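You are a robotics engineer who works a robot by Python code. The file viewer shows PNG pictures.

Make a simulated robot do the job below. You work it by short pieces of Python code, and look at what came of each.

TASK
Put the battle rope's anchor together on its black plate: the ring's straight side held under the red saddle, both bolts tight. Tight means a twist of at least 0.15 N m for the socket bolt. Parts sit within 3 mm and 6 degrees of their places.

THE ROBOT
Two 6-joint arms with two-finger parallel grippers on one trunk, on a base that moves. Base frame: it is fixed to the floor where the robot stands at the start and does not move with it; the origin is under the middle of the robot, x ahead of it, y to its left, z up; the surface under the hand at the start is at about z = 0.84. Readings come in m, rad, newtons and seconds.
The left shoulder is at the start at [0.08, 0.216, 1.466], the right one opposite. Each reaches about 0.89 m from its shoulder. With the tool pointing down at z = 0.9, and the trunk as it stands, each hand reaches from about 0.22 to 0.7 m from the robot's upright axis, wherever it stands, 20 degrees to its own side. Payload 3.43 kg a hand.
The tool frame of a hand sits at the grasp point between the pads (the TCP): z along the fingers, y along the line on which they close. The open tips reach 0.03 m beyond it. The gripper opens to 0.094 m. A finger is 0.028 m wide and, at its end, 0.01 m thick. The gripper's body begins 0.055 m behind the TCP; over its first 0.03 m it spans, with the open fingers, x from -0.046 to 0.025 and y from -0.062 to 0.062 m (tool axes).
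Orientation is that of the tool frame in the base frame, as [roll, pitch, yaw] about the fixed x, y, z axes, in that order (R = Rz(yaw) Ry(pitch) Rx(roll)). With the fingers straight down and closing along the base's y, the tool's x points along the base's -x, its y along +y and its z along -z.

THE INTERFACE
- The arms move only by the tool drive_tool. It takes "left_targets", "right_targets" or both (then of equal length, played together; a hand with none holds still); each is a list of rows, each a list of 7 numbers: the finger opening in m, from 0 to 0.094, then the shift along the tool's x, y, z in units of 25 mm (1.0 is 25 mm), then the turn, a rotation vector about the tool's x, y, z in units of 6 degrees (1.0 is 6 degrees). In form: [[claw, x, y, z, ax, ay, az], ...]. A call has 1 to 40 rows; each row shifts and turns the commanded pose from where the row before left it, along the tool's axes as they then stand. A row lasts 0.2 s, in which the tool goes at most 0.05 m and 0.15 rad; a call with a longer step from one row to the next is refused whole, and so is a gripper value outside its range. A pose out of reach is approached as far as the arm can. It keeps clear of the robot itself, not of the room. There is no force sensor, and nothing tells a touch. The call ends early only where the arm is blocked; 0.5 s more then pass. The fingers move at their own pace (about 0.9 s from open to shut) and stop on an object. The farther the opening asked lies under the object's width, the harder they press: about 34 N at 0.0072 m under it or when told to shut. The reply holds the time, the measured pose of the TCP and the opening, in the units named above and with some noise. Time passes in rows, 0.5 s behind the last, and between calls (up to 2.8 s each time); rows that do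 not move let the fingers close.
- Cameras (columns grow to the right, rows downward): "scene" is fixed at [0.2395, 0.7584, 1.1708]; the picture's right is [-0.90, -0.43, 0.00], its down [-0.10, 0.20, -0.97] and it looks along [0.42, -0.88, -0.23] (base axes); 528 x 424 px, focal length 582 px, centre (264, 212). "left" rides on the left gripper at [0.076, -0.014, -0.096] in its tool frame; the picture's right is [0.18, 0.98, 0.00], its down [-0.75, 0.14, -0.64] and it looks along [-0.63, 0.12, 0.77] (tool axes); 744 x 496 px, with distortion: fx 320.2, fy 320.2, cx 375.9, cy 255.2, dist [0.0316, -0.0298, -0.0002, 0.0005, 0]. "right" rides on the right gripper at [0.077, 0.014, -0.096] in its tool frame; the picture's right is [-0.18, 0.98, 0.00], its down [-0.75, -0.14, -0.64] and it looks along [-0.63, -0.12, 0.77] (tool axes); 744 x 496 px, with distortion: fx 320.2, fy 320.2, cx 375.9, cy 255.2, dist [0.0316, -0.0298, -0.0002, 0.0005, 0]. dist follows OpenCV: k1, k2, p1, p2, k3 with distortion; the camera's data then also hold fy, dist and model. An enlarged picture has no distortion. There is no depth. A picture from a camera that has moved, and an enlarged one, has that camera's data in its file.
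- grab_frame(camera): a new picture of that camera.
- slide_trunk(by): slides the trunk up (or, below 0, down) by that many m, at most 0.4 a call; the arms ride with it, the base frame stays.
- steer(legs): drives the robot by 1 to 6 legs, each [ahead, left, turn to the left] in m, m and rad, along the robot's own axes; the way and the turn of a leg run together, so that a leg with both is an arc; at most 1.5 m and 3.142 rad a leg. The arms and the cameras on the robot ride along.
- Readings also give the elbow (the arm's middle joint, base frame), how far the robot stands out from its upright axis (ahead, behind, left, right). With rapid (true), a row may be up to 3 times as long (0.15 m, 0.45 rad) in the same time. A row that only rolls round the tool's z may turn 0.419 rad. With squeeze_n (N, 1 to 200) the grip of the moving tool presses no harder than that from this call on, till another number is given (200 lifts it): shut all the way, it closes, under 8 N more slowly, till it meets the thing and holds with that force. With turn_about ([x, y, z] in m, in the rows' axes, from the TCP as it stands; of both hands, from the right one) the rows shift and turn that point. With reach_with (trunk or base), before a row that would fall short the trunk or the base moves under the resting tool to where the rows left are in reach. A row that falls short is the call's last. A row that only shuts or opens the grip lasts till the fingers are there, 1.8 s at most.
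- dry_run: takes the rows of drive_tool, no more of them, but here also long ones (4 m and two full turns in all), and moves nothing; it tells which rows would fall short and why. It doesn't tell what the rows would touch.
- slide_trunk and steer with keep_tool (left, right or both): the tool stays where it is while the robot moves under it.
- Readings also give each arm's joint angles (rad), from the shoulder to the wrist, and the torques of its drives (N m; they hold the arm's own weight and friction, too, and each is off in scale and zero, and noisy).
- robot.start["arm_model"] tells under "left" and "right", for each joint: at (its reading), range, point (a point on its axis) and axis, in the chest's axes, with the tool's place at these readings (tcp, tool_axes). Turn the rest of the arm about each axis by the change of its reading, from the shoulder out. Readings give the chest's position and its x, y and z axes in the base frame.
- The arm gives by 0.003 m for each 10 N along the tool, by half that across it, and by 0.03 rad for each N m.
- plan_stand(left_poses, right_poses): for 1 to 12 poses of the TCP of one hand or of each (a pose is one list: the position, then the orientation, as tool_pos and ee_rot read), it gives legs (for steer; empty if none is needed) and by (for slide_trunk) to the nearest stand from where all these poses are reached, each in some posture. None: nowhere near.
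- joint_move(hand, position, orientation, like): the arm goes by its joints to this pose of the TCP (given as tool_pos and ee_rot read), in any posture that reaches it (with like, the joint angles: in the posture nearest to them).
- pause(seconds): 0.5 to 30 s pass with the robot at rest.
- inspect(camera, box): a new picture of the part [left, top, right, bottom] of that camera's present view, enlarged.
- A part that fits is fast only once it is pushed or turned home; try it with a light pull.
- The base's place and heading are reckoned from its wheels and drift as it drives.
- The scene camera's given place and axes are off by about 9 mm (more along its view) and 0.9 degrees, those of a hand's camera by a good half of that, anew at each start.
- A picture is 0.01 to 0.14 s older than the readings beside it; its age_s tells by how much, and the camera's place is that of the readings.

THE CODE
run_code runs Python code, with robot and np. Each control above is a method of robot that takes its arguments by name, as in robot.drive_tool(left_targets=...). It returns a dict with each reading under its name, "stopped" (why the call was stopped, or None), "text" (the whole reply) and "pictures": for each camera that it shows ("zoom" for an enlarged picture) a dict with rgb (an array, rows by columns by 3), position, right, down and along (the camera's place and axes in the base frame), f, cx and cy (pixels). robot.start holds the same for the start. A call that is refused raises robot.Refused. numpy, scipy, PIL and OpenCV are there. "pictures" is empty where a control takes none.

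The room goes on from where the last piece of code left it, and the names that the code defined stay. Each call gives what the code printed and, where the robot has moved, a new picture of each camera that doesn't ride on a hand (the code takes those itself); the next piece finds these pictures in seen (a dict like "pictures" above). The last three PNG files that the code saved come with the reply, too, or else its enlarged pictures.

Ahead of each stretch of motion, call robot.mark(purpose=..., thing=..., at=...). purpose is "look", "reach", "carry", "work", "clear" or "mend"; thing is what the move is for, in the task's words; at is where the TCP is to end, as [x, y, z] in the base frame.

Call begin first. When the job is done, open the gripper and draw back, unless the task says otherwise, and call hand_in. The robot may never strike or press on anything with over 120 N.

Request:
begin()

```text
The code runs in /workdir/runs/start0.
time: 0.0
left_tool_pos: [0.5849, 0.2907, 1.0577]
left_ee_rot: [-3.142, 0.001, -3.141]
left_grip_width: 0.0938
left_joint angles: [0.148, 0.499, 0.0, 1.501, 0.0, -2.0, -0.148]
left_joint torques: [-0.17, 17.6, -0.17, 7.09, -0.12, 0.09, -0.01]
left_elbow: [0.2853, 0.2466, 1.1649]
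right_tool_pos: [0.6091, -0.2335, 1.0592]
right_ee_rot: [-3.142, -0.001, -3.141]
right_grip_width: 0.094
right_joint angles: [0.035, 0.552, 0.0, 1.412, 0.0, -1.965, -0.035]
right_joint torques: [0.11, 20.04, 0.33, 6.35, 0.0, -0.05, -0.07]
right_elbow: [0.3028, -0.2234, 1.1754]
trunk travel left (down, up): [-0.797, 0.043]
robot x, y, heading: [-0.0004, 0.0006, -0.002]
stands out: [0.655, 0.332, 0.353, 0.304]
chest position: [0.0005, 0.0012, 1.4655]
chest axes: [[1.0, 0.0, -0.0003], [0.0, 1.0, 0.0], [0.0003, 0.0, 1.0]]
at 0 s; pictures: scene
```

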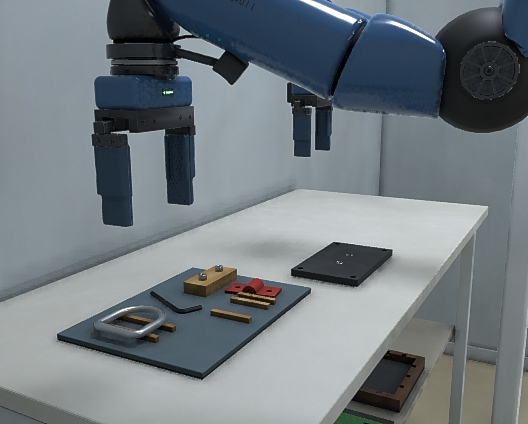

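```python
from PIL import Image
import json
print({k:v for k,v in robot.start.items() if k not in ('pictures','text')})
def save(p,name):
    Image.fromarray(p['rgb']).save(name)
l=robot.grab_frame(camera='left'); r=robot.grab_frame(camera='right')
print(l['text'])
L0=l['pictures']['left']; R0=r['pictures']['right']
save(L0,'l0.png'); save(R0,'r0.png')
print({k:v for k,v in L0.items() if k!='rgb'})
z=robot.inspect(camera='scene',box=[40,230,330,400])
Z0=z['pictures']['zoom']; save(Z0,'z0.png')
print({k:v for k,v in Z0.items() if k!='rgb'}, Z0['rgb'].shape)
```

```text
{'stopped': None, 'time': 0.0, 'left_tool_pos': [0.5849, 0.2907, 1.0577], 'left_ee_rot': [-3.142, 0.001, -3.141], 'left_grip_width': 0.0938, 'left_joint angles': [0.148, 0.499, 0.0, 1.501, 0.0, -2.0, -0.148], 'left_joint torques': [-0.17, 17.6, -0.17, 7.09, -0.12, 0.09, -0.01], 'left_elbow': [0.2853, 0.2466, 1.1649], 'right_tool_pos': [0.6091, -0.2335, 1.0592], 'right_ee_rot': [-3.142, -0.001, -3.141], 'right_grip_width': 0.094, 'right_joint angles': [0.035, 0.552, 0.0, 1.412, 0.0, -1.965, -0.035], 'right_joint torques': [0.11, 20.04, 0.33, 6.35, 0.0, -0.05, -0.07], 'right_elbow': [0.3028, -0.2234, 1.1754], 'trunk travel left (down, up)': [-0.797, 0.043], 'robot x, y, heading': [-0.0004, 0.0006, -0.002], 'stands out': [0.655, 0.332, 0.353, 0.304], 'chest position': [0.0005, 0.0012, 1.4655], 'chest axes': [[1.0, 0.0, -0.0003], [0.0, 1.0, 0.0], [0.0003, 0.0, 1.0]], 'arm_model': {'left': {'at': [0.14888, 0.50004, 0.0, 1.50098, 0.0, -2.00085, -0.14888], 'range': [[-1.8675, 1.8675], [-1.15192, 2.16421], [0.0, 0.0], [0.03491, 2.56563], [-2.86234, 2.86234], [-2.00713, 2.00713], [-3.00197, 3.00197]], 'point': [[0.0795, 0.2156, 0.1021], [0.0796, 0.2156, 0.0002], [0.1311, 0.2233, -0.0952], [0.2836, 0.2462, -0.3], [0.3902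, 0.2622, -0.2913], [0.5843, 0.2913, -0.2012], [0.5843, 0.2913, -0.2712]], 'axis': [[-0.0003, 0.0, 1.0], [0.1484, -0.9889, 0.0], [0.0, 0.0, 0.0], [0.1484, -0.9889, 0.0], [-0.8987, -0.1349, -0.4173], [0.1484, -0.9889, 0.0], [-0.0004, -0.0001, 1.0]], 'slides': [False, False, False, False, False, False, False], 'tcp': [0.5844, 0.2914, -0.4062], 'tool_axes': [[-1.0, 0.0, -0.0004], [0.0, 1.0, 0.0001], [0.0004, 0.0001, -1.0]]}, 'right': {'at': [0.03526, 0.55205, 0.0, 1.41232, 0.0, -1.96437, -0.03526], 'range': [[-1.8675, 1.8675], [-1.15192, 2.16421], [0.0, 0.0], [0.03491, 2.56563], [-2.86234, 2.86234], [-2.00713, 2.00713], [-3.00197, 3.00197]], 'point': [[0.0795, -0.2157, 0.1021], [0.0796, -0.2156, 0.0002], [0.1366, -0.2177, -0.0923], [0.3011, -0.2235, -0.2889], [0.4091, -0.2273, -0.2841], [0.6084, -0.2343, -0.2012], [0.6084, -0.2343, -0.2712]], 'axis': [[0.0003, 0.0, -1.0], [-0.0353, -0.9994, 0.0], [0.0, 0.0, 0.0], [-0.0353, -0.9994, 0.0], [0.9228, -0.0326, 0.3838], [-0.0353, -0.9994, 0.0], [0.0003, 0.0, -1.0]], 'slides': [False, False, False, False, False, False, False], 'tcp': [0.6084, -0.2343, -0.4062], 'tool_axes': [[-1.0, 0.0001, -0.0003], [0.0001, 1.0, 0.0], [0.0003, 0.0, -1.0]]}}}
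taken
{'position': array([0.5095, 0.2756, 1.1564]), 'right': array([-1.845e-01,  9.828e-01, -3.000e-04]), 'down': array([0.7535, 0.1417, 0.6419]), 'along': array([ 0.631 ,  0.1181, -0.7667]), 'f': 320.2, 'cx': 375.9, 'cy': 255.2, 'fy': 320.2, 'dist': array([ 0.0316, -0.0298, -0.0002,  0.0005,  0.    ]), 'model': 'radial', 'age_s': 0.036}
{'position': array([0.2395, 0.7584, 1.1708]), 'right': array([-0.9016, -0.4326,  0.    ]), 'down': array([-0.0974,  0.203 , -0.9743]), 'along': array([ 0.4215, -0.8784, -0.2252]), 'f': 1060.5, 'cx': 407.8, 'cy': 38.0, 'age_s': 0.044} (424, 528, 3)
at 0 s; pictures: l0.png, r0.png, z0.png
```

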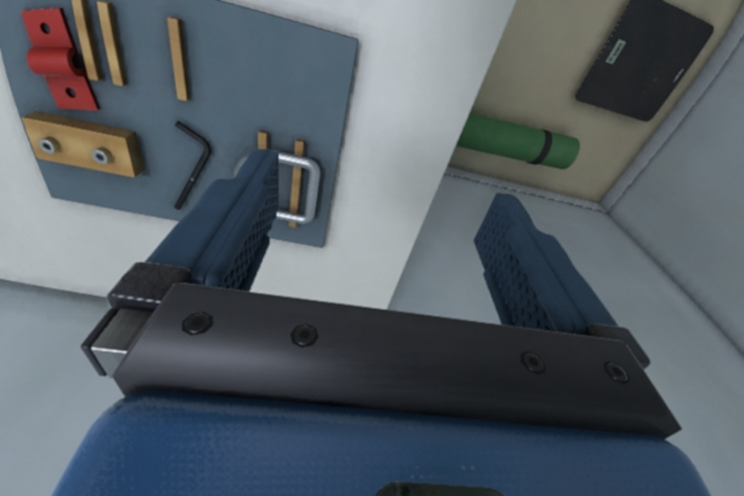

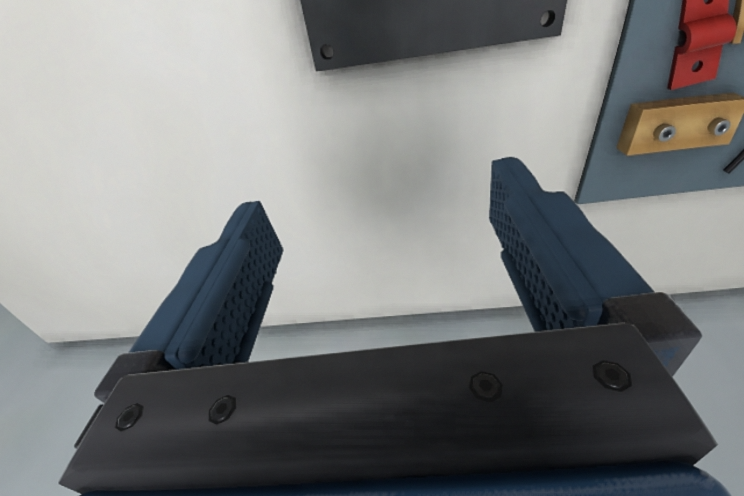

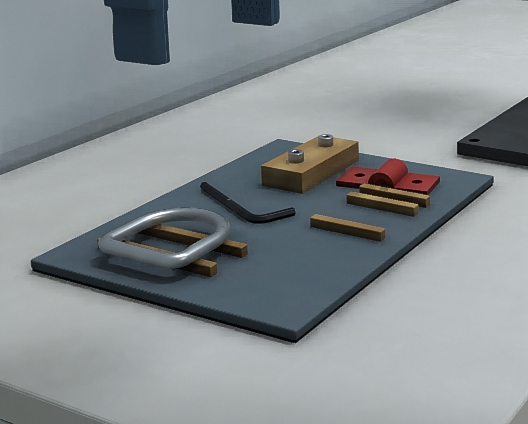

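```python
def zoom(cam,box,name):
    z=robot.inspect(camera=cam,box=box)['pictures']['zoom']
    save(z,name); return z
Z1=zoom('scene',[280,230,400,300],'z1.png')
Z2=zoom('scene',[170,250,290,330],'z2.png')
Z3=zoom('scene',[80,280,210,360],'z3.png')
for z in (Z1,Z2,Z3): print({k:v for k,v in z.items() if k!='rgb'}, z['rgb'].shape)
```

```text
{'position': array([0.2395, 0.7584, 1.1708]), 'right': array([-0.9016, -0.4326,  0.    ]), 'down': array([-0.0974,  0.203 , -0.9743]), 'along': array([ 0.4215, -0.8784, -0.2252]), 'f': 2562.8, 'cx': -70.4, 'cy': -21.2, 'age_s': 0.044} (424, 528, 3)
{'position': array([0.2395, 0.7584, 1.1708]), 'right': array([-0.9016, -0.4326,  0.    ]), 'down': array([-0.0974,  0.203 , -0.9743]), 'along': array([ 0.4215, -0.8784, -0.2252]), 'f': 2562.8, 'cx': 413.6, 'cy': -131.2, 'age_s': 0.044} (424, 528, 3)
{'position': array([0.2395, 0.7584, 1.1708]), 'right': array([-0.9016, -0.4326,  0.    ]), 'down': array([-0.0974,  0.203 , -0.9743]), 'along': array([ 0.4215, -0.8784, -0.2252]), 'f': 2365.7, 'cx': 747.3, 'cy': -226.6, 'age_s': 0.044} (424, 528, 3)
at 0 s; pictures: z1.png, z2.png, z3.png
```

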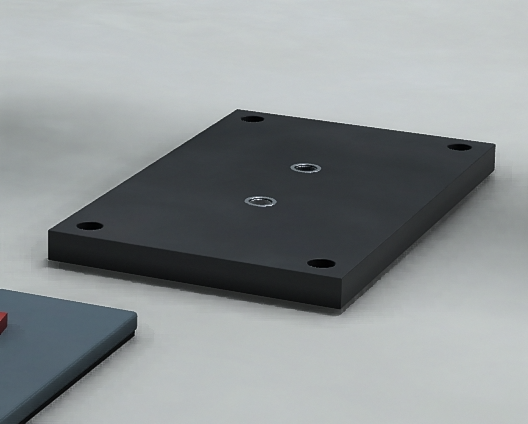

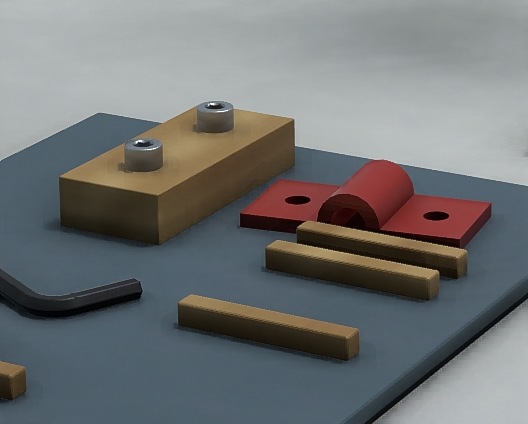

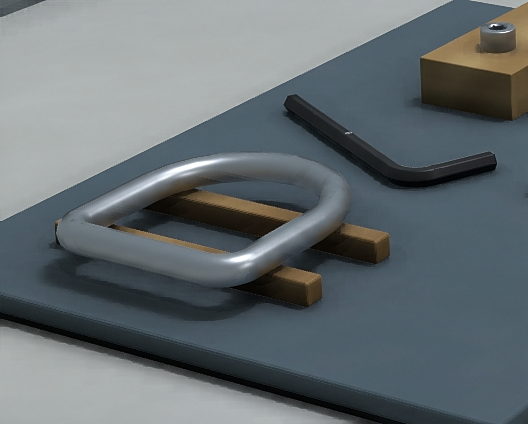

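```python
Z4=zoom('left',[0,0,210,190],'z4.png')
Z5=zoom('left',[160,100,340,240],'z5.png')
Z6=zoom('right',[594,0,744,180],'z6.png')
for z in (Z4,Z5,Z6): print({k:v for k,v in z.items() if k!='rgb'}, z['rgb'].shape)
```

```text
{'position': array([0.5095, 0.2756, 1.1564]), 'right': array([-1.845e-01,  9.828e-01, -3.000e-04]), 'down': array([0.7535, 0.1417, 0.6419]), 'along': array([ 0.631 ,  0.1181, -0.7667]), 'f': 709.6, 'cx': 1029.4, 'cy': 643.8, 'age_s': 0.036} (500, 744, 3)
{'position': array([0.5095, 0.2756, 1.1564]), 'right': array([-1.845e-01,  9.828e-01, -3.000e-04]), 'down': array([0.7535, 0.1417, 0.6419]), 'along': array([ 0.631 ,  0.1181, -0.7667]), 'f': 1150.5, 'cx': 821.4, 'cy': 554.2, 'age_s': 0.036} (500, 744, 3)
{'position': array([ 0.5328, -0.2194,  1.1544]), 'right': array([ 0.1828,  0.9832, -0.    ]), 'down': array([ 0.7542, -0.1402,  0.6415]), 'along': array([ 0.6307, -0.1173, -0.7672]), 'f': 779.4, 'cx': -382.3, 'cy': 681.4, 'age_s': 0.05} (500, 744, 3)
at 0 s; pictures: z4.png, z5.png, z6.png
```

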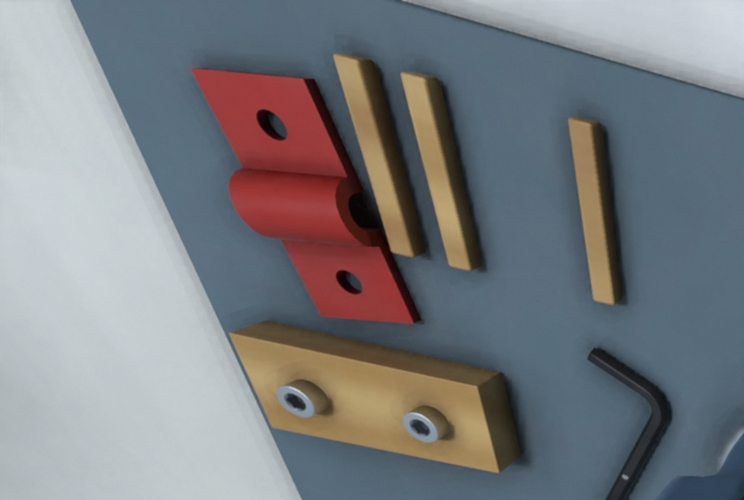

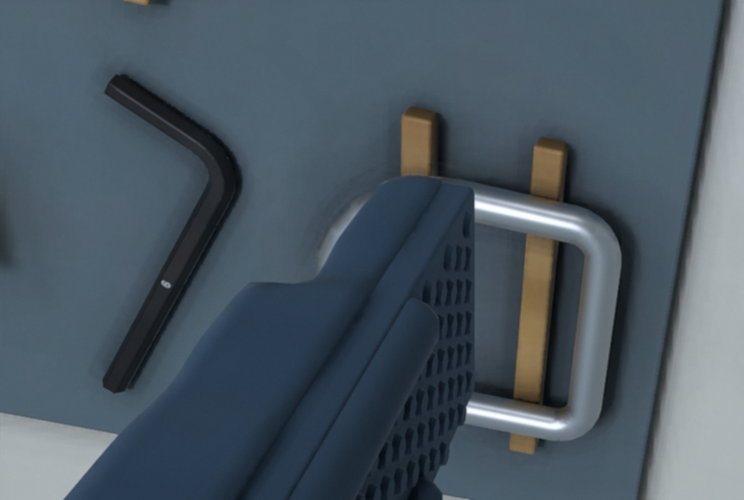

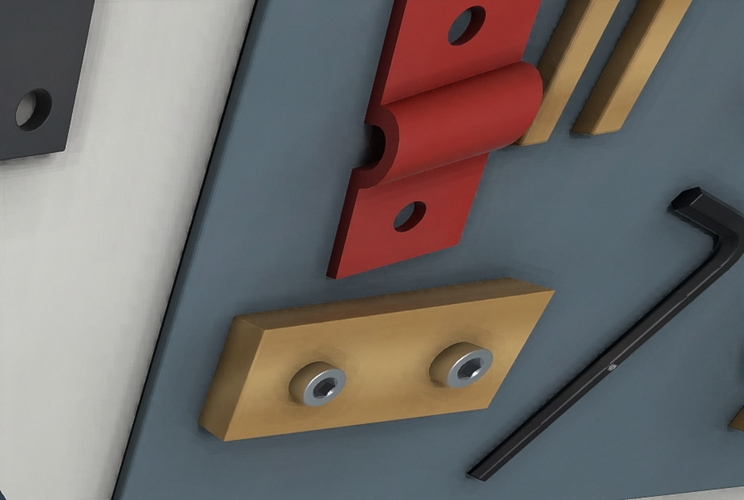

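```python
import cv2
from scipy.spatial.transform import Rotation as Rot
from scipy.optimize import least_squares
np.set_printoptions(precision=4,suppress=True,linewidth=160)
def Rc(p): return np.array([p['right'],p['down'],p['along']]).T
def Kd(p):
    K=np.array([[p['f'],0,p['cx']],[0,p.get('fy',p['f']),p['cy']],[0,0,1.]])
    return K,np.array(p.get('dist',np.zeros(5)),float)
def ray(p,u,v):
    K,d=Kd(p)
    n=cv2.undistortPoints(np.array([[[u,v]]],float),K,d)[0,0]
    w=Rc(p)@np.array([n[0],n[1],1.]); return np.array(p['position'],float),w/np.linalg.norm(w)
def onz(p,u,v,z):
    o,w=ray(p,u,v); return o+w*(z-o[2])/w[2]
def proj(p,X):
    K,d=Kd(p); X=np.atleast_2d(X); Xc=(X-np.array(p['position']))@Rc(p)
    return cv2.projectPoints(Xc.reshape(-1,1,3),np.zeros(3),np.zeros(3),K,d)[0].reshape(-1,2)
def tri(obs):
    A=np.zeros((3,3));b=np.zeros(3);rs=[]
    for p,u,v in obs:
        o,w=ray(p,u,v);M=np.eye(3)-np.outer(w,w);A+=M;b+=M@o;rs.append((o,M))
    X=np.linalg.solve(A,b); return X,[round(float(np.linalg.norm(M@(X-o))),4) for o,M in rs]
print('bolt A',tri([(Z4,295,399),(Z6,325,386),(Z2,215,105)]), tri([(Z4,295,399),(Z6,325,386)]))
print('bolt B',tri([(Z4,421,426),(Z6,469,368),(Z2,143,144)]), tri([(Z4,421,426),(Z6,469,368)]))
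print('sad hole near',tri([(Z4,272,124),(Z6,466,25),(Z2,436,215)]),tri([(Z4,272,124),(Z6,466,25)]))
print('sad hole far',tri([(Z4,349,281),(Z6,410,216),(Z2,298,200)]),tri([(Z4,349,281),(Z6,410,216)]))
print('key short end',tri([(Z5,115,85),(Z6,684,200),(Z3,492,160)]))
print('key long end',tri([(Z5,115,385),(Z6,478,474),(Z3,291,101)]))
print('key dot',tri([(Z5,166,285),(Z6,612,367),(Z3,349,132)]))
print('plate holes', tri([(Z1,90,226),(R0,547,18)]), tri([(Z1,252,119),(R0,327,51)]))
for z in (0.85,0.855):
    print([onz(Z1,u,v,z) for u,v in [(261,202),(306,168),(48,230),(342,278),(495,143),(238,110)]])
```

```text
bolt A (array([0.6724, 0.0078, 0.8806]), [0.0052, 0.0022, 0.0066]) (array([0.6706, 0.0069, 0.8773]), [0.002, 0.002])
bolt B (array([0.6745, 0.0537, 0.8807]), [0.0047, 0.0019, 0.0058]) (array([0.6729, 0.0529, 0.8779]), [0.0018, 0.0018])
sad hole near (array([0.5786, 0.0248, 0.8608]), [0.0037, 0.0034, 0.006]) (array([0.5768, 0.0246, 0.8564]), [0.0003, 0.0003])
sad hole far (array([0.6279, 0.0305, 0.8604]), [0.004, 0.0026, 0.0057]) (array([0.6263, 0.03  , 0.8569]), [0.0011, 0.0011])
key short end (array([0.6393, 0.1172, 0.8592]), [0.0033, 0.0022, 0.0048])
key long end (array([0.7337, 0.0999, 0.8587]), [0.0042, 0.0018, 0.0058])
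key dot (array([0.6933, 0.1227, 0.8624]), [0.0036, 0.0016, 0.0049])
plate holes (array([ 0.5782, -0.0977,  0.8617]), [0.0048, 0.0048]) (array([ 0.5692, -0.2621,  0.8626]), [0.0053, 0.0053])
[array([ 0.5462, -0.19  ,  0.85  ]), array([ 0.5438, -0.2424,  0.85  ]), array([ 0.6099, -0.1204,  0.85  ]), array([ 0.4904, -0.1164,  0.85  ]), array([ 0.4808, -0.3133,  0.85  ]), array([ 0.5987, -0.3146,  0.85  ])]
[array([ 0.5414, -0.1752,  0.855 ]), array([ 0.5391, -0.2268,  0.855 ]), array([ 0.6041, -0.1067,  0.855 ]), array([ 0.4864, -0.1028,  0.855 ]), array([ 0.477 , -0.2966,  0.855 ]), array([ 0.5931, -0.2979,  0.855 ])]
at 0 s; pictures: none, as the robot has not moved
```

```python
for i in range(5):
    r=robot.grab_frame(camera='left'); p=r['pictures']['left']; print(p['position'],p['right'],p['along'],p['age_s'], [k for k in r if k not in('pictures',)])
Z7=zoom('scene',[300,235,388,290],'z7.png')
Z8=zoom('scene',[80,120,210,235],'z8.png')
Z9=zoom('right',[460,140,660,340],'z9.png')
d=robot.dry_run(left_targets=[[0.09,0,0,1,0,0,0]]); print(d)
```

```text
[0.5095 0.2756 1.1564] [-0.1845  0.9828 -0.0003] [ 0.631   0.1181 -0.7667] 0.036 ['stopped', 'text', 'taken']
[0.5095 0.2756 1.1564] [-0.1845  0.9828 -0.0003] [ 0.631   0.1181 -0.7667] 0.036 ['stopped', 'text', 'taken']
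[0.5095 0.2756 1.1564] [-0.1845  0.9828 -0.0003] [ 0.631   0.1181 -0.7667] 0.036 ['stopped', 'text', 'taken']
[0.5095 0.2756 1.1564] [-0.1845  0.9828 -0.0003] [ 0.631   0.1181 -0.7667] 0.036 ['stopped', 'text', 'taken']
[0.5095 0.2756 1.1564] [-0.1845  0.9828 -0.0003] [ 0.631   0.1181 -0.7667] 0.036 ['stopped', 'text', 'taken']
{'stopped': None, 'text': 'every row is in reach', 'every row is in reach': '', 'pictures': {}}
at 0 s; pictures: scene, z7.png, z8.png, z9.png
```

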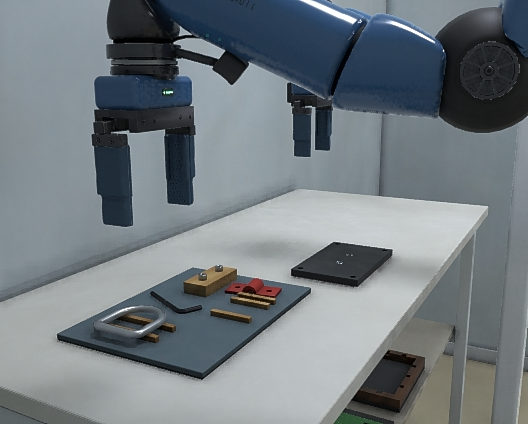

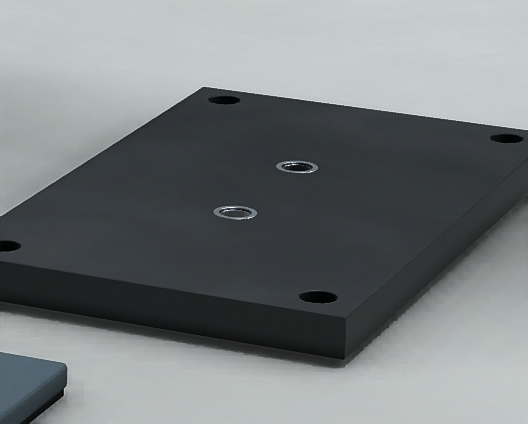

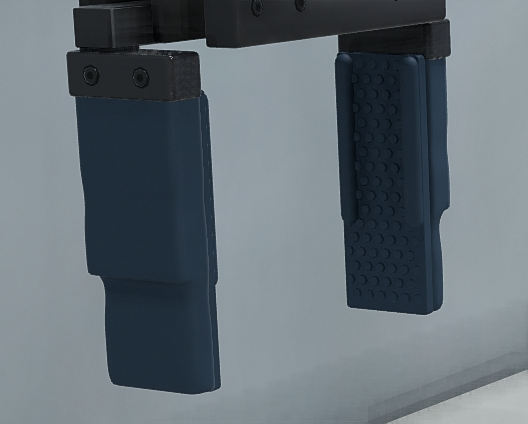

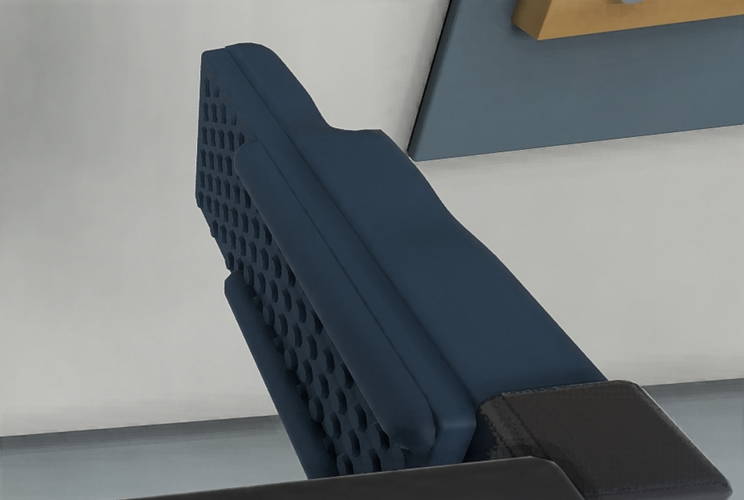

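```python
def ortho(p,xr,yr,z,res=0.0003,grid=0.01):
    xs=np.arange(xr[1],xr[0],-res); ys=np.arange(yr[1],yr[0],-res)
    X,Y=np.meshgrid(xs,ys,indexing='ij')
    P=np.c_[X.ravel(),Y.ravel(),np.full(X.size,z)]
    K,d=Kd(p); Xc=(P-np.array(p['position']))@Rc(p)
    x=Xc[:,0]/Xc[:,2];y=Xc[:,1]/Xc[:,2];r2=x*x+y*y
    k=1+d[0]*r2+d[1]*r2*r2
    xd=x*k+2*d[2]*x*y+d[3]*(r2+2*x*x); yd=y*k+d[2]*(r2+2*y*y)+2*d[3]*x*y
    u=(K[0,0]*xd+K[0,2]).reshape(X.shape).astype('f'); v=(K[1,1]*yd+K[1,2]).reshape(X.shape).astype('f')
    im=cv2.remap(np.ascontiguousarray(p['rgb']),u,v,cv2.INTER_CUBIC)
    if grid:
        for gx in np.arange(np.ceil(xr[0]/grid),xr[1]/grid)*grid:
            i=int(round((xr[1]-gx)/res)); cv2.line(im,(0,i),(8,i),(255,255,0),1); cv2.putText(im,'%.0f'%(gx*1000),(10,i+4),0,0.35,(255,255,0),1)
            for gy in np.arange(np.ceil(yr[0]/grid),yr[1]/grid)*grid:
                j=int(round((yr[1]-gy)/res)); cv2.circle(im,(j,i),1,(0,255,0),-1)
        for gy in np.arange(np.ceil(yr[0]/grid),yr[1]/grid)*grid:
            j=int(round((yr[1]-gy)/res)); cv2.putText(im,'%.0f'%(gy*1000),(j-10,12),0,0.33,(255,255,0),1)
    return im
Image.fromarray(ortho(L0,(0.53,0.78),(-0.03,0.29),0.852)).save('o1.png')
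Image.fromarray(ortho(Z6,(0.55,0.76),(-0.05,0.17),0.852,res=0.00025)).save('o2.png')
Image.fromarray(ortho(Z3,(0.62,0.78),(0.06,0.29),0.866,res=0.00025)).save('o3.png')
```

```text
at 0 s; pictures: o1.png, o2.png, o3.png
```

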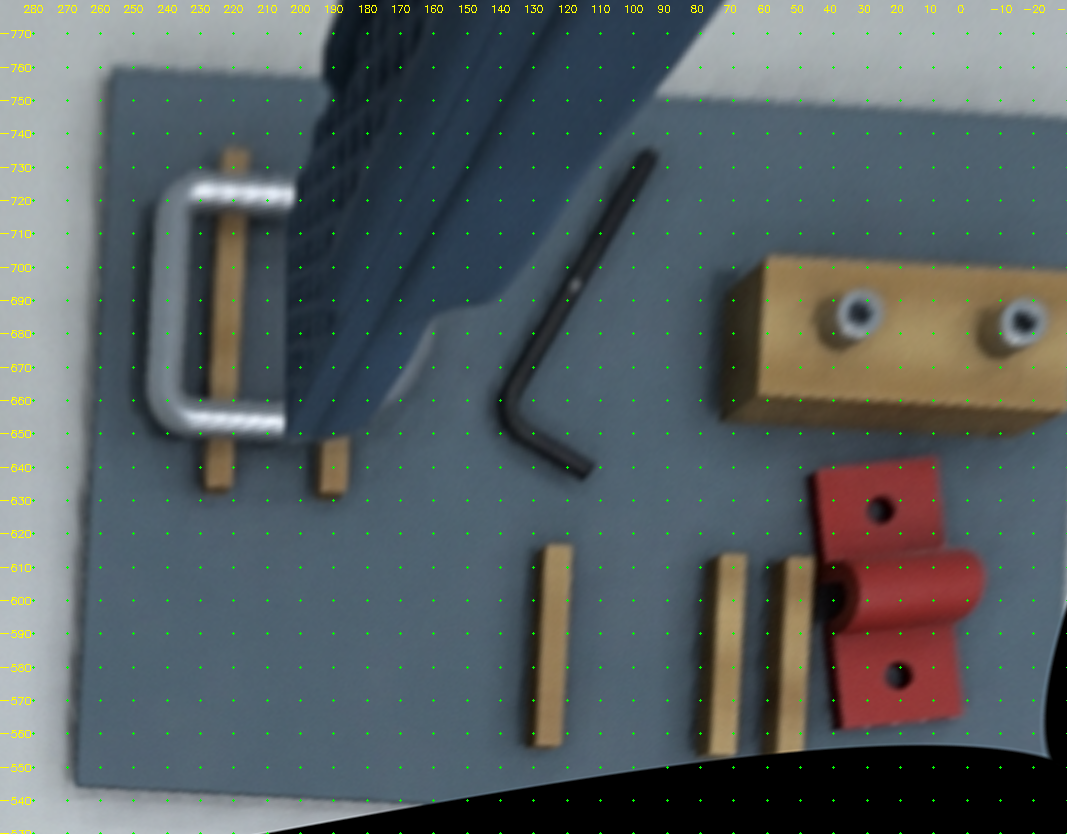

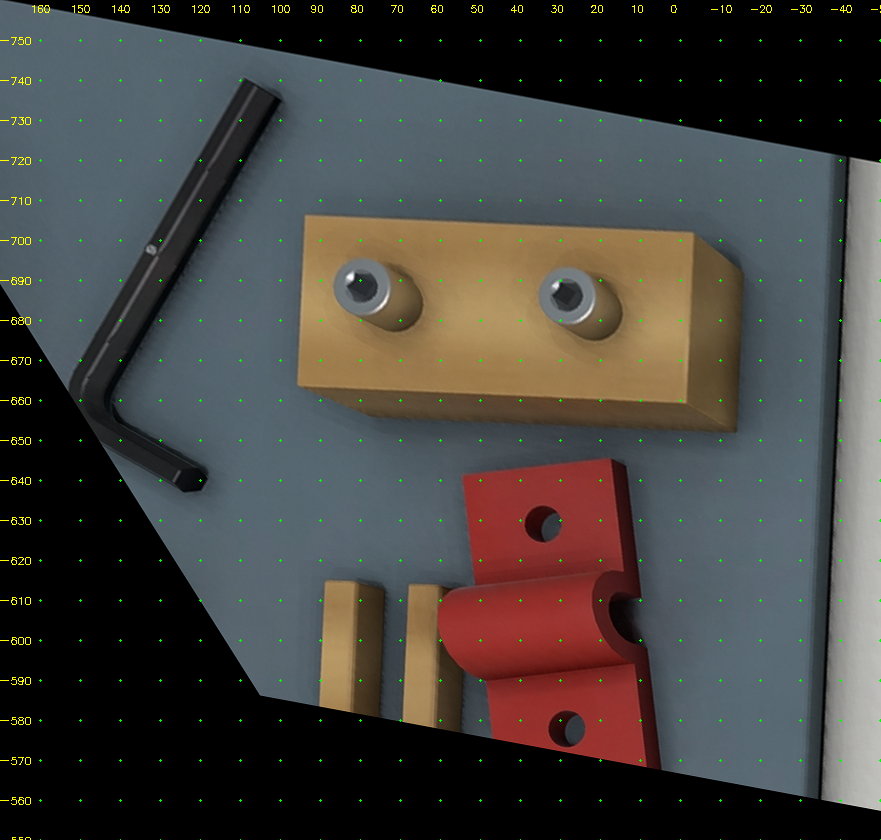

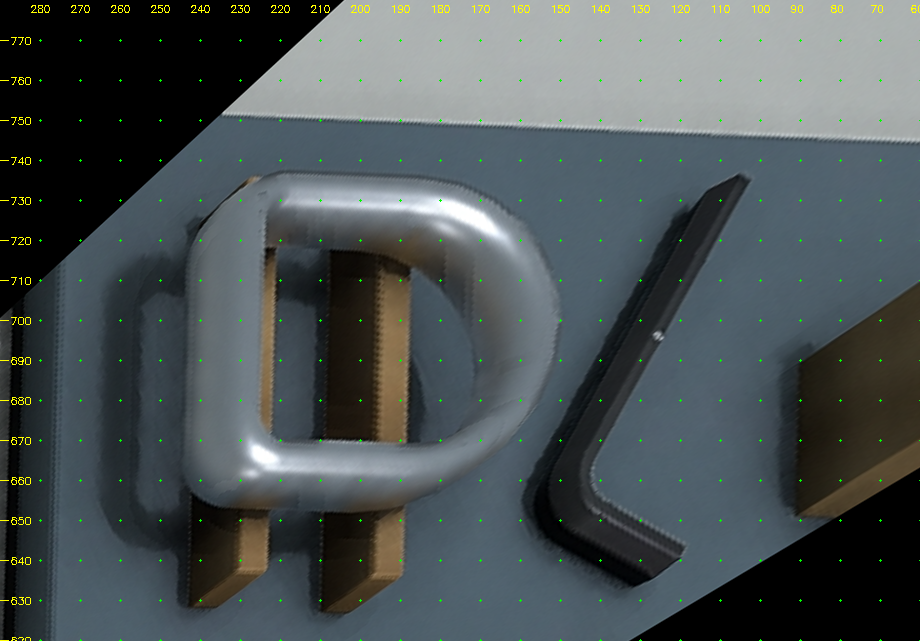

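```python
def Rrpy(e): return Rot.from_euler('xyz',e).as_matrix()
D0=np.diag([-1.,1,-1])
pL0=np.array([0.5844,0.2914,1.0593]); pR0=np.array([0.6084,-0.2343,1.0593])
def overlay(p,pts,name=None,col=(255,0,0),im=None,lab=False):
    im=p['rgb'].copy() if im is None else im
    for i,(u,v) in enumerate(proj(p,pts)):
        if abs(u)<1e4 and abs(v)<1e4:
            cv2.drawMarker(im,(int(round(u)),int(round(v))),col,cv2.MARKER_CROSS,7,1)
            if lab: cv2.putText(im,str(i),(int(u)+4,int(v)-4),0,0.4,col,1)
    if name: Image.fromarray(im).save(name)
    return im
tips=np.array([[sx*0.014,sy*0.047,0.03] for sy in(-1,1) for sx in (1,-1)])
FL1=zoom('left',[215,140,339,223],'t.png'); FL2=zoom('left',[440,180,564,263],'t.png')
FR1=zoom('right',[195,190,319,273],'t.png'); FR2=zoom('right',[440,145,564,228],'t.png')
a=np.hstack([overlay(FL1,pL0+tips@D0.T),overlay(FL2,pL0+tips@D0.T)])
b=np.hstack([overlay(FR1,pR0+tips@D0.T),overlay(FR2,pR0+tips@D0.T)])
import os; os.remove('t.png')
Image.fromarray(a).save('a.png'); Image.fromarray(b).save('b.png')
FS2=robot.inspect(camera='scene',box=[270,100,358,170])['pictures']['zoom']
Image.fromarray(np.hstack([overlay(Z8,pL0+tips@D0.T),overlay(FS2,pR0+tips@D0.T)])).save('c.png')
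```

```text
at 0 s; pictures: a.png, b.png, c.png
```

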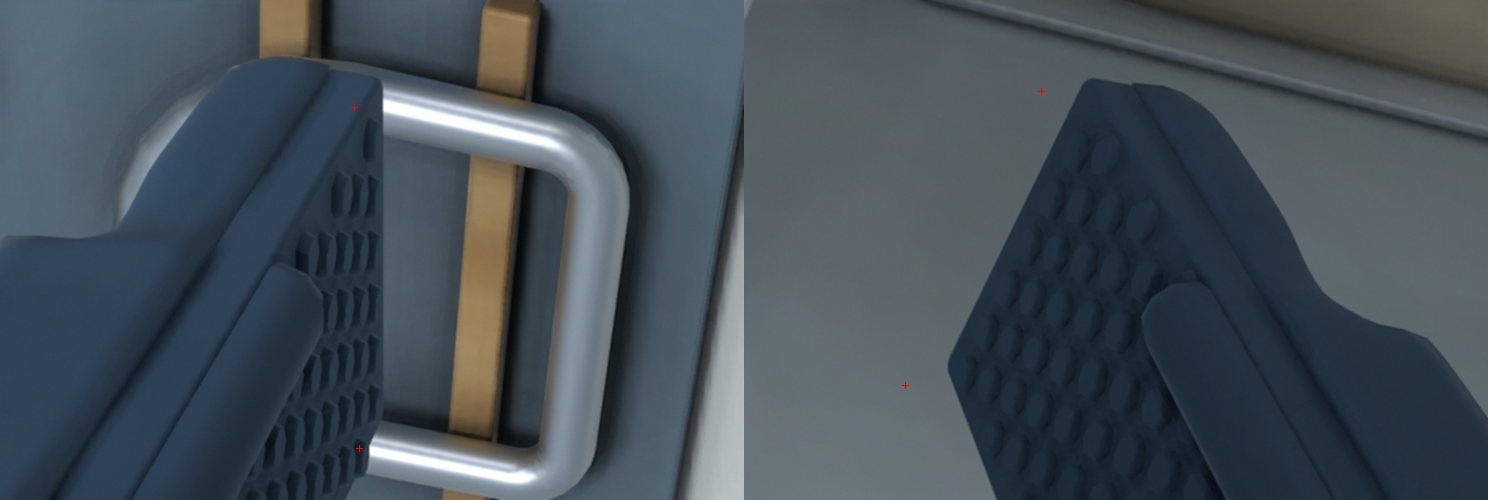

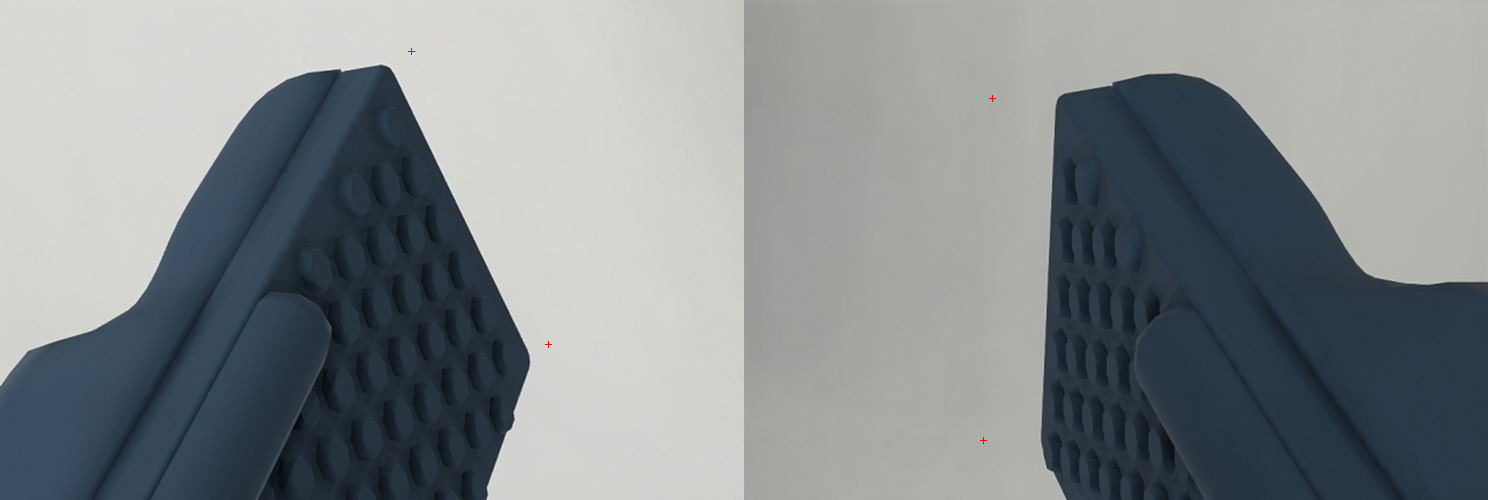

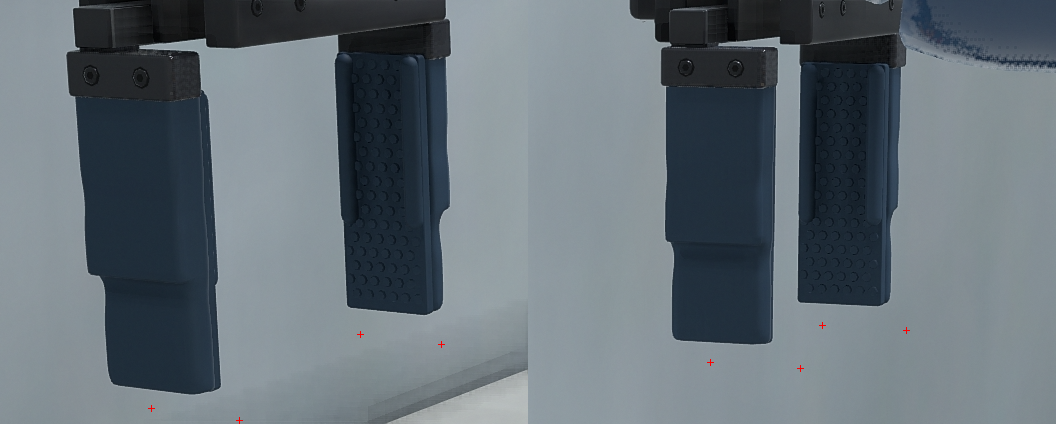

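```python
def T_(p,R): T=np.eye(4);T[:3,:3]=R;T[:3,3]=p;return T
def dT(v): return T_(v[:3],Rot.from_rotvec(v[3:]).as_matrix())
def orth(R): u,_,vt=np.linalg.svd(R); return u@vt
S0=robot.start['pictures']['scene']
MN={'left':T_([0.0763,-0.0143,-0.096],orth(D0.T@Rc(L0))),'right':T_([0.0767,0.0143,-0.096],orth(D0.T@Rc(R0))),'scene':T_(S0['position'],orth(Rc(S0)))}
M={k:v.copy() for k,v in MN.items()}
shots={}   # id -> dict(cam,T0,T)
def add_shot(sid,cam,T,sig=(0.0007,0.003)): shots[sid]=dict(cam=cam,T0=T.copy(),T=T.copy(),sig=sig)
add_shot('S','scene',np.eye(4)); add_shot('L0','left',T_(pL0,D0)); add_shot('R0','right',T_(pR0,D0))
OBS=[]; PTS={}; ONTOOL={}; PRI={}
def nrm(p,u,v):
    K,d=Kd(p); return cv2.undistortPoints(np.array([[[u,v]]],float),K,d)[0,0]
def ob(sid,p,name,u,v,s=1.0): OBS.append((sid,name,nrm(p,u,v),s/p['f']))
def camT(sid): return shots[sid]['T']@M[shots[sid]['cam']]
def fix(p,sid):
    q=dict(p);T=camT(sid);q['position']=T[:3,3];q['right'],q['down'],q['along']=T[:3,0],T[:3,1],T[:3,2];return q
def initpt(name):
    A=np.zeros((3,3));b=np.zeros(3);n=0
    for sid,nm,x,s in OBS:
        if nm==name:
            T=camT(sid);w=T[:3,:3]@np.r_[x,1];w/=np.linalg.norm(w);Mx=np.eye(3)-np.outer(w,w);A+=Mx;b+=Mx@T[:3,3];n+=1
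    A[2,2]+=1e-4;b[2]+=1e-4*0.86
    return np.linalg.solve(A,b)
# finger corner model: params half-width, face offset, tip z ; names 'F:<shot>:<sx>:<sy>:<open>'
FING=np.array([0.014,0.0025,0.03]); EXTRA=[]
def BA(verbose=True):
    global FING
    names=sorted({o[1] for o in OBS if not o[1].startswith('F:')})
    for n in names:
        if n not in PTS: PTS[n]=initpt(n)
    sids=[s for s in shots if shots[s]['cam']!='scene']; cams=['left','right','scene']
    x0=np.r_[np.zeros(18+6*len(sids)),FING,np.concatenate([PTS[n] for n in names])]
    def unpack(x):
        Mx={c:MN[c]@dT(x[6*i:6*i+6]) for i,c in enumerate(cams)}
        Ts={s:shots[s]['T0']@dT(x[18+6*i:24+6*i]) for i,s in enumerate(sids)}
        for s in shots:
            if s not in Ts: Ts[s]=np.eye(4)
        k=18+6*len(sids); return Mx,Ts,x[k:k+3],dict(zip(names,x[k+3:].reshape(-1,3)))
    def res(x):
        Mx,Ts,F,P=unpack(x); r=[]
        C={s:Ts[s]@Mx[shots[s]['cam']] for s in shots}
        for sid,nm,xy,s in OBS:
            if nm.startswith('F:'):
                _,sh,sx,sy,op=nm.split(':'); X=(Ts[sh]@np.array([int(sx)*F[0],int(sy)*(float(op)/2+F[1]),F[2],1]))[:3]
            else: X=P[nm]
            c=C[sid][:3,:3].T@(X-C[sid][:3,3]); r.append((c[:2]/c[2]-xy)/s)
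        r.append(x[:12]/np.tile([.003]*3+[.006]*3,2)); r.append(x[12:18]/np.array([.006,.006,.01,.01,.01,.01]))
        for i,s in enumerate(sids): r.append(x[18+6*i:24+6*i]/np.repeat(shots[s]['sig'],3))
        r.append((F-[0.0135,0.002,0.03])/[.001,.002,.0005])
        r.append(np.array([(P[n][2]-0.86)/0.3 for n in names]))
        for f in EXTRA: r.append(np.atleast_1d(f(P)))
        return np.concatenate(r)
    sol=least_squares(res,x0,x_scale=0.001,loss='soft_l1',f_scale=2.)
    Mx,Ts,FING,P=unpack(sol.x); M.update(Mx); PTS.update(P)
    for s in sids: shots[s]['T']=Ts[s]
    r=sol.fun[:2*len(OBS)].reshape(-1,2)
    if verbose:
        print('rms',np.sqrt((r**2).mean()),'FING',FING)
        for i,c in enumerate(cams): print(c,sol.x[6*i:6*i+6])
        for i,s in enumerate(sids): print(s,sol.x[18+6*i:24+6*i])
        for o,e in zip(OBS,r):
            if np.abs(e).max()>2.5: print('  big',o[0],o[1],e)
    return sol
# fingers
for sid,p,sx,sy,u,v in [('L0',FL1,1,-1,383,77),('L0',FL2,1,1,1088-744,76),('L0',FL2,-1,1,946-744,368),
                        ('R0',FR1,1,-1,390,64),('R0',FR1,-1,-1,532,362),('R0',FR2,1,1,1057-744,93),('R0',FR2,-1,1,1041-744,436)]:
    ob(sid,p,f'F:{sid}:{sx}:{sy}:0.094',u,v,3)
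ob('S',Z8,'F:L0:-1:-1:0.094',347,307,1.5); ob('S',Z8,'F:L0:1:-1:0.094',428,316,1.5)
ob('S',FS2,'F:R0:-1:-1:0.094',799-528,302,1.5); ob('S',FS2,'F:R0:1:-1:0.094',882-528,306,1.5)
W={'boltA':[('L0',Z4,295,399),('R0',Z6,325,386),('S',Z2,215,105)],
   'boltB':[('L0',Z4,421,426),('R0',Z6,469,368),('S',Z2,143,144)],
   'sh_near':[('L0',Z4,272,124),('R0',Z6,466,25),('S',Z2,436,215)],
   'sh_far':[('L0',Z4,349,281),('R0',Z6,410,216),('S',Z2,298,200)],
   'keydot':[('L0',Z5,166,285),('R0',Z6,612,367),('S',Z3,349,132)],
   'blk1':[('L0',Z4,229,333),('R0',Z6,265,330),('S',Z2,294,119)],
   'blk2':[('L0',Z4,478,386),('R0',Z6,555,291),('S',Z2,159,195)],
   'blk3':[('L0',Z4,499,472),('R0',Z6,487,408),('S',Z2,60,178)],
   'blk4':[('L0',Z4,273,427),('R0',Z6,224,441)],
   'sad1':[('L0',Z4,192,69),('S',Z2,492,203)],
   'sad3':[('L0',Z4,414,323),('R0',Z6,458,245),('S',Z2,240,212)],
   'sad4':[('L0',Z4,322,316),('R0',Z6,337,279),('S',Z2,282,179)],
   'ph1':[('R0',R0,547,18),('S',Z1,90,226)],'ph2':[('R0',R0,327,51),('S',Z1,252,119)],
   'pc1':[('R0',R0,562,35),('S',Z1,48,230)],'pc2':[('R0',R0,316,71),('S',Z1,238,110)],
   'tr1':[('L0',L0,358,39),('S',Z0,296,333)],'tr2':[('L0',L0,324,247),('S',Z0,31,261)],
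   'tr3':[('L0',L0,52,197),('R0',R0,580,203),('S',Z2,100,113)]}
for n,os_ in W.items():
    for sid,p,u,v in os_: ob(sid,p,n,u,v,1.0)
EXTRA.append(lambda P:np.array([P['tr1'][2]-P['tr2'][2],P['tr1'][2]-P['tr3'][2],P['pc1'][2]-P['pc2'][2],P['ph1'][2]-P['ph2'][2],P['ph1'][2]-P['pc1'][2],P['boltA'][2]-P['boltB'][2],P['sh_near'][2]-P['sh_far'][2]])/0.0003)
BA()
for n in PTS: print(n,PTS[n])
```

```text
rms 0.5604715656722262 FING [0.0137 0.0009 0.0299]
left [-0.0045  0.0042 -0.0002  0.005   0.0013 -0.0062]
right [-0.0001 -0.0015  0.0073 -0.0023 -0.0032  0.0025]
scene [-0.0013  0.0079  0.0014  0.0007  0.0082  0.0024]
L0 [-0.0001  0.0001 -0.0005  0.0001  0.0012 -0.0007]
R0 [ 0.0001 -0.0001  0.0004  0.0026 -0.     -0.0011]
blk1 [ 0.6538 -0.0197  0.8675]
blk2 [0.6577 0.0697 0.8675]
blk3 [0.6971 0.068  0.8673]
blk4 [ 0.6933 -0.0214  0.8674]
boltA [0.674  0.0011 0.8755]
boltB [0.6765 0.0471 0.8753]
keydot [0.6957 0.1167 0.8561]
pc1 [ 0.5899 -0.0894  0.8545]
pc2 [ 0.5784 -0.2788  0.8544]
ph1 [ 0.5775 -0.1014  0.8545]
ph2 [ 0.5676 -0.2663  0.8545]
sad1 [ 0.5685 -0.0017  0.8547]
sad3 [0.6417 0.0431 0.855 ]
sad4 [0.6454 0.0076 0.8548]
sh_far [0.6295 0.0237 0.8549]
sh_near [0.58   0.0178 0.855 ]
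tr1 [0.5462 0.2646 0.8491]
tr2 [0.7635 0.2562 0.8491]
tr3 [ 0.7505 -0.0422  0.8492]
at 0 s; pictures: none, as the robot has not moved
```

```python
Image.fromarray(np.hstack([ortho(fix(Z5,'L0'),(0.63,0.75),(0.15,0.27),0.862,res=0.0002),ortho(fix(Z3,'S'),(0.63,0.75),(0.15,0.27),0.862,res=0.0002)])).save('o1.png')
for uv in [(235,213),(297,167)]: print(onz(fix(Z7,'S'),*uv,0.8545))
print([onz(fix(Z1,'S'),u,v,0.8545) for u,v in [(48,230),(342,278),(495,143),(238,110)]])
print('table', onz(fix(S0,'S'),488,208,0.8425), onz(fix(S0,'S'),325,420,0.8425), onz(fix(S0,'S'),295,189,0.8425))
AM=robot.start['arm_model']
def FK(hand,q,zc=1.4655,full=False):
    m=AM[hand];T=np.eye(4);pts=[]
    for i in range(7):
        a=np.array(m['axis'][i],float);p=np.array(m['point'][i])
        pts.append((T@np.r_[p,1])[:3]+[0,0,zc])
        if np.linalg.norm(a)<0.5: continue
        R=Rot.from_rotvec(a/np.linalg.norm(a)*(q[i]-m['at'][i])).as_matrix()
        T=T@T_(p-R@p,R)
    T=T@T_(m['tcp'],orth(np.array(m['tool_axes']).T)); T[2,3]+=zc
    return (T,pts) if full else T
def IK(hand,T,q0=None,zc=1.4655):
    m=AM[hand];q0=np.array(m['at'] if q0 is None else q0,float);idx=[0,1,3,4,5,6]
    lo=np.array(m['range'])[idx,0];hi=np.array(m['range'])[idx,1]
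    def f(x):
        q=np.zeros(7);q[idx]=x;F=FK(hand,q,zc)
        return np.r_[F[:3,3]-T[:3,3],0.2*Rot.from_matrix(F[:3,:3]@T[:3,:3].T).as_rotvec()]
    s=least_squares(f,np.clip(q0[idx],lo+1e-4,hi-1e-4),bounds=(lo,hi));q=np.zeros(7);q[idx]=s.x
    return q,round(float(np.linalg.norm(s.fun)),4)
def Rz(d): return Rot.from_euler('z',d,degrees=True).as_matrix()
def Rx(d): return Rot.from_euler('x',d,degrees=True).as_matrix()
def Ry(d): return Rot.from_euler('y',d,degrees=True).as_matrix()
def down(p,yaw=0): return T_(np.array(p,float),Rz(yaw)@D0)
for zc in (1.4655,1.40,1.36,1.32):
    print('zc',zc)
    for h,n,p in [('left','ring',(0.686,0.238,0.887)),('left','plate',(0.525,-0.18,0.885)),('left','plate2',(0.523,-0.205,0.898)),('left','plateup',(0.525,-0.18,0.95)),('left','saddle',(0.605,0.02,0.885)),('left','sadup',(0.605,0.02,0.95)),('left','boltA',(0.674,0.0,0.899)),('left','key',(0.725,0.10,0.88)),
       ('right','saddle',(0.605,0.02,0.885)),('right','boltB',(0.676,0.047,0.899)),('right','plate',(0.525,-0.18,0.9)),('right','platekey',(0.525,-0.18,0.99))]:
        print('  ',h,n,*IK(h,down(p),zc=zc))
```

```text
[ 0.5286 -0.157   0.8545]
[ 0.5257 -0.2072  0.8545]
[array([ 0.5902, -0.0902,  0.8545]), array([ 0.475 , -0.0852,  0.8545]), array([ 0.4643, -0.2749,  0.8545]), array([ 0.5779, -0.2775,  0.8545])]
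table [ 0.3385 -0.7791  0.8425] [0.4002 0.2815 0.8425] [ 0.8771 -0.8123  0.8425]
zc 1.4655
   left ring [ 0.0368  0.9055  0.      0.2181  0.0001 -1.0542 -0.0369] 0.0219
   left plate [-0.7265  0.8981  0.      0.2181  0.0003 -1.0667  0.7263] 0.0155
   left plate2 [-0.7592  0.923   0.      0.2181  0.0003 -1.0761  0.759 ] 0.0203
   left plateup [-0.7265  0.8122  0.      0.5948  0.0003 -1.4072  0.7264] 0.0
   left saddle [-0.3566  0.7258  0.      0.5448  0.0002 -1.2708  0.3565] 0.0
   left sadup [-0.3566  0.6299  0.      0.9324  0.0002 -1.5625  0.3566] 0.0
   left boltA [-0.3481  0.9324  0.      0.2181  0.0002 -1.0435  0.348 ] 0.0338
   left key [-0.1774  0.9147  0.      0.2181  0.0002 -0.9592  0.1772] 0.0572
   right saddle [-0.4216  0.8893  0.      0.2178  0.0001 -1.0985  0.4215] 0.0027
   right boltB [-0.4148  0.9394  0.      0.2178  0.0001 -1.0114  0.4147] 0.0468
   right plate [-0.0799  0.2562  0.      1.3691  0.     -1.6257  0.0798] 0.0
   right platekey [-0.0799  0.2759  0.      1.6245  0.     -1.9007  0.0798] 0.0
zc 1.4
   left ring [ 0.0368  0.9057  0.      0.4173  0.0001 -1.3233 -0.0368] 0.0
   left plate [-0.7265  0.8111  0.      0.5984  0.0003 -1.4098  0.7264] 0.0
   left plate2 [-0.7592  0.9107  0.      0.4439  0.0003 -1.3548  0.7591] 0.0
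   left plateup [-0.7264  0.7585  0.      0.9045  0.0003 -1.6631  0.7264] 0.0
   left saddle [-0.3566  0.6296  0.      0.9344  0.0002 -1.5643  0.3566] 0.0
   left sadup [-0.3566  0.6249  0.      1.1464  0.0002 -1.7715  0.3566] 0.0
   left boltA [-0.3481  1.0261  0.      0.2181  0.0002 -1.209   0.3481] 0.0105
   left key [-0.1774  1.0059  0.      0.2181  0.0002 -1.1182  0.1773] 0.0325
   right saddle [-0.4216  0.6972  0.      0.8126  0.0001 -1.5102  0.4215] 0.0
   right boltB [-0.4148  1.032   0.      0.2178  0.0001 -1.1717  0.4147] 0.0235
   right plate [-0.0799  0.2638  0.      1.5638  0.     -1.828   0.0798] 0.0
   right platekey [-0.0798  0.2961  0.      1.7769  0.     -2.0071  0.0798] 0.0169
zc 1.36
   left ring [ 0.0368  0.8228  0.      0.7104  0.0001 -1.5334 -0.0368] 0.0
   left plate [-0.7264  0.7661  0.      0.8118  0.0003 -1.5781  0.7264] 0.0
   left plate2 [-0.7592  0.8389  0.      0.7143  0.0003 -1.5534  0.7592] 0.0
   left plateup [-0.7264  0.7643  0.      1.0188  0.0003 -1.7833  0.7265] 0.0
   left saddle [-0.3566  0.6208  0.      1.0753  0.0002 -1.6964  0.3566] 0.0
   left sadup [-0.3566  0.6435  0.      1.2399  0.0002 -1.8836  0.3566] 0.0
   left boltA [-0.3481  1.0174  0.      0.3601  0.0002 -1.3778  0.3481] 0.0
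   left key [-0.1774  1.0632  0.      0.2181  0.0002 -1.2145  0.1773] 0.0199
   right saddle [-0.4216  0.6786  0.      0.9723  0.0001 -1.6512  0.4215] 0.0
   right boltB [-0.4148  1.0897  0.      0.2178  0.0001 -1.2673  0.4147] 0.0118
   right plate [-0.0799  0.286   0.      1.6599  0.     -1.9462  0.0798] 0.0
   right platekey [-0.0798  0.2916  0.      1.8731  0.0001 -2.0071  0.0798] 0.0393
zc 1.32
   left ring [ 0.0368  0.8059  0.      0.8683  0.0001 -1.6744 -0.0368] 0.0
   left plate [-0.7264  0.7584  0.      0.9515  0.0003 -1.7101  0.7265] 0.0
   left plate2 [-0.7592  0.8258  0.      0.865   0.0003 -1.6909  0.7592] 0.0
   left plateup [-0.7264  0.7863  0.      1.104   0.0003 -1.8904  0.7265] 0.0
   left saddle [-0.3566  0.6303  0.      1.1841  0.0002 -1.8146  0.3566] 0.0
   left sadup [-0.3565  0.6745  0.      1.3129  0.0002 -1.9876  0.3566] 0.0
   left boltA [-0.3481  0.9384  0.      0.6485  0.0002 -1.5871  0.3481] 0.0
   left key [-0.1774  1.1211  0.      0.2181  0.0001 -1.308   0.1773] 0.0091
   right saddle [-0.4216  0.6825  0.      1.0906  0.0001 -1.7734  0.4215] 0.0
   right boltB [-0.4148  1.1478  0.      0.2179  0.0001 -1.3594  0.4147] 0.0019
   right plate [-0.0798  0.2981  0.      1.752   0.     -2.0071  0.0798] 0.0111
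   right platekey [-0.0798  0.294   0.      1.9617  0.0001 -2.0071  0.0798] 0.0608
at 0 s; pictures: o1.png
```

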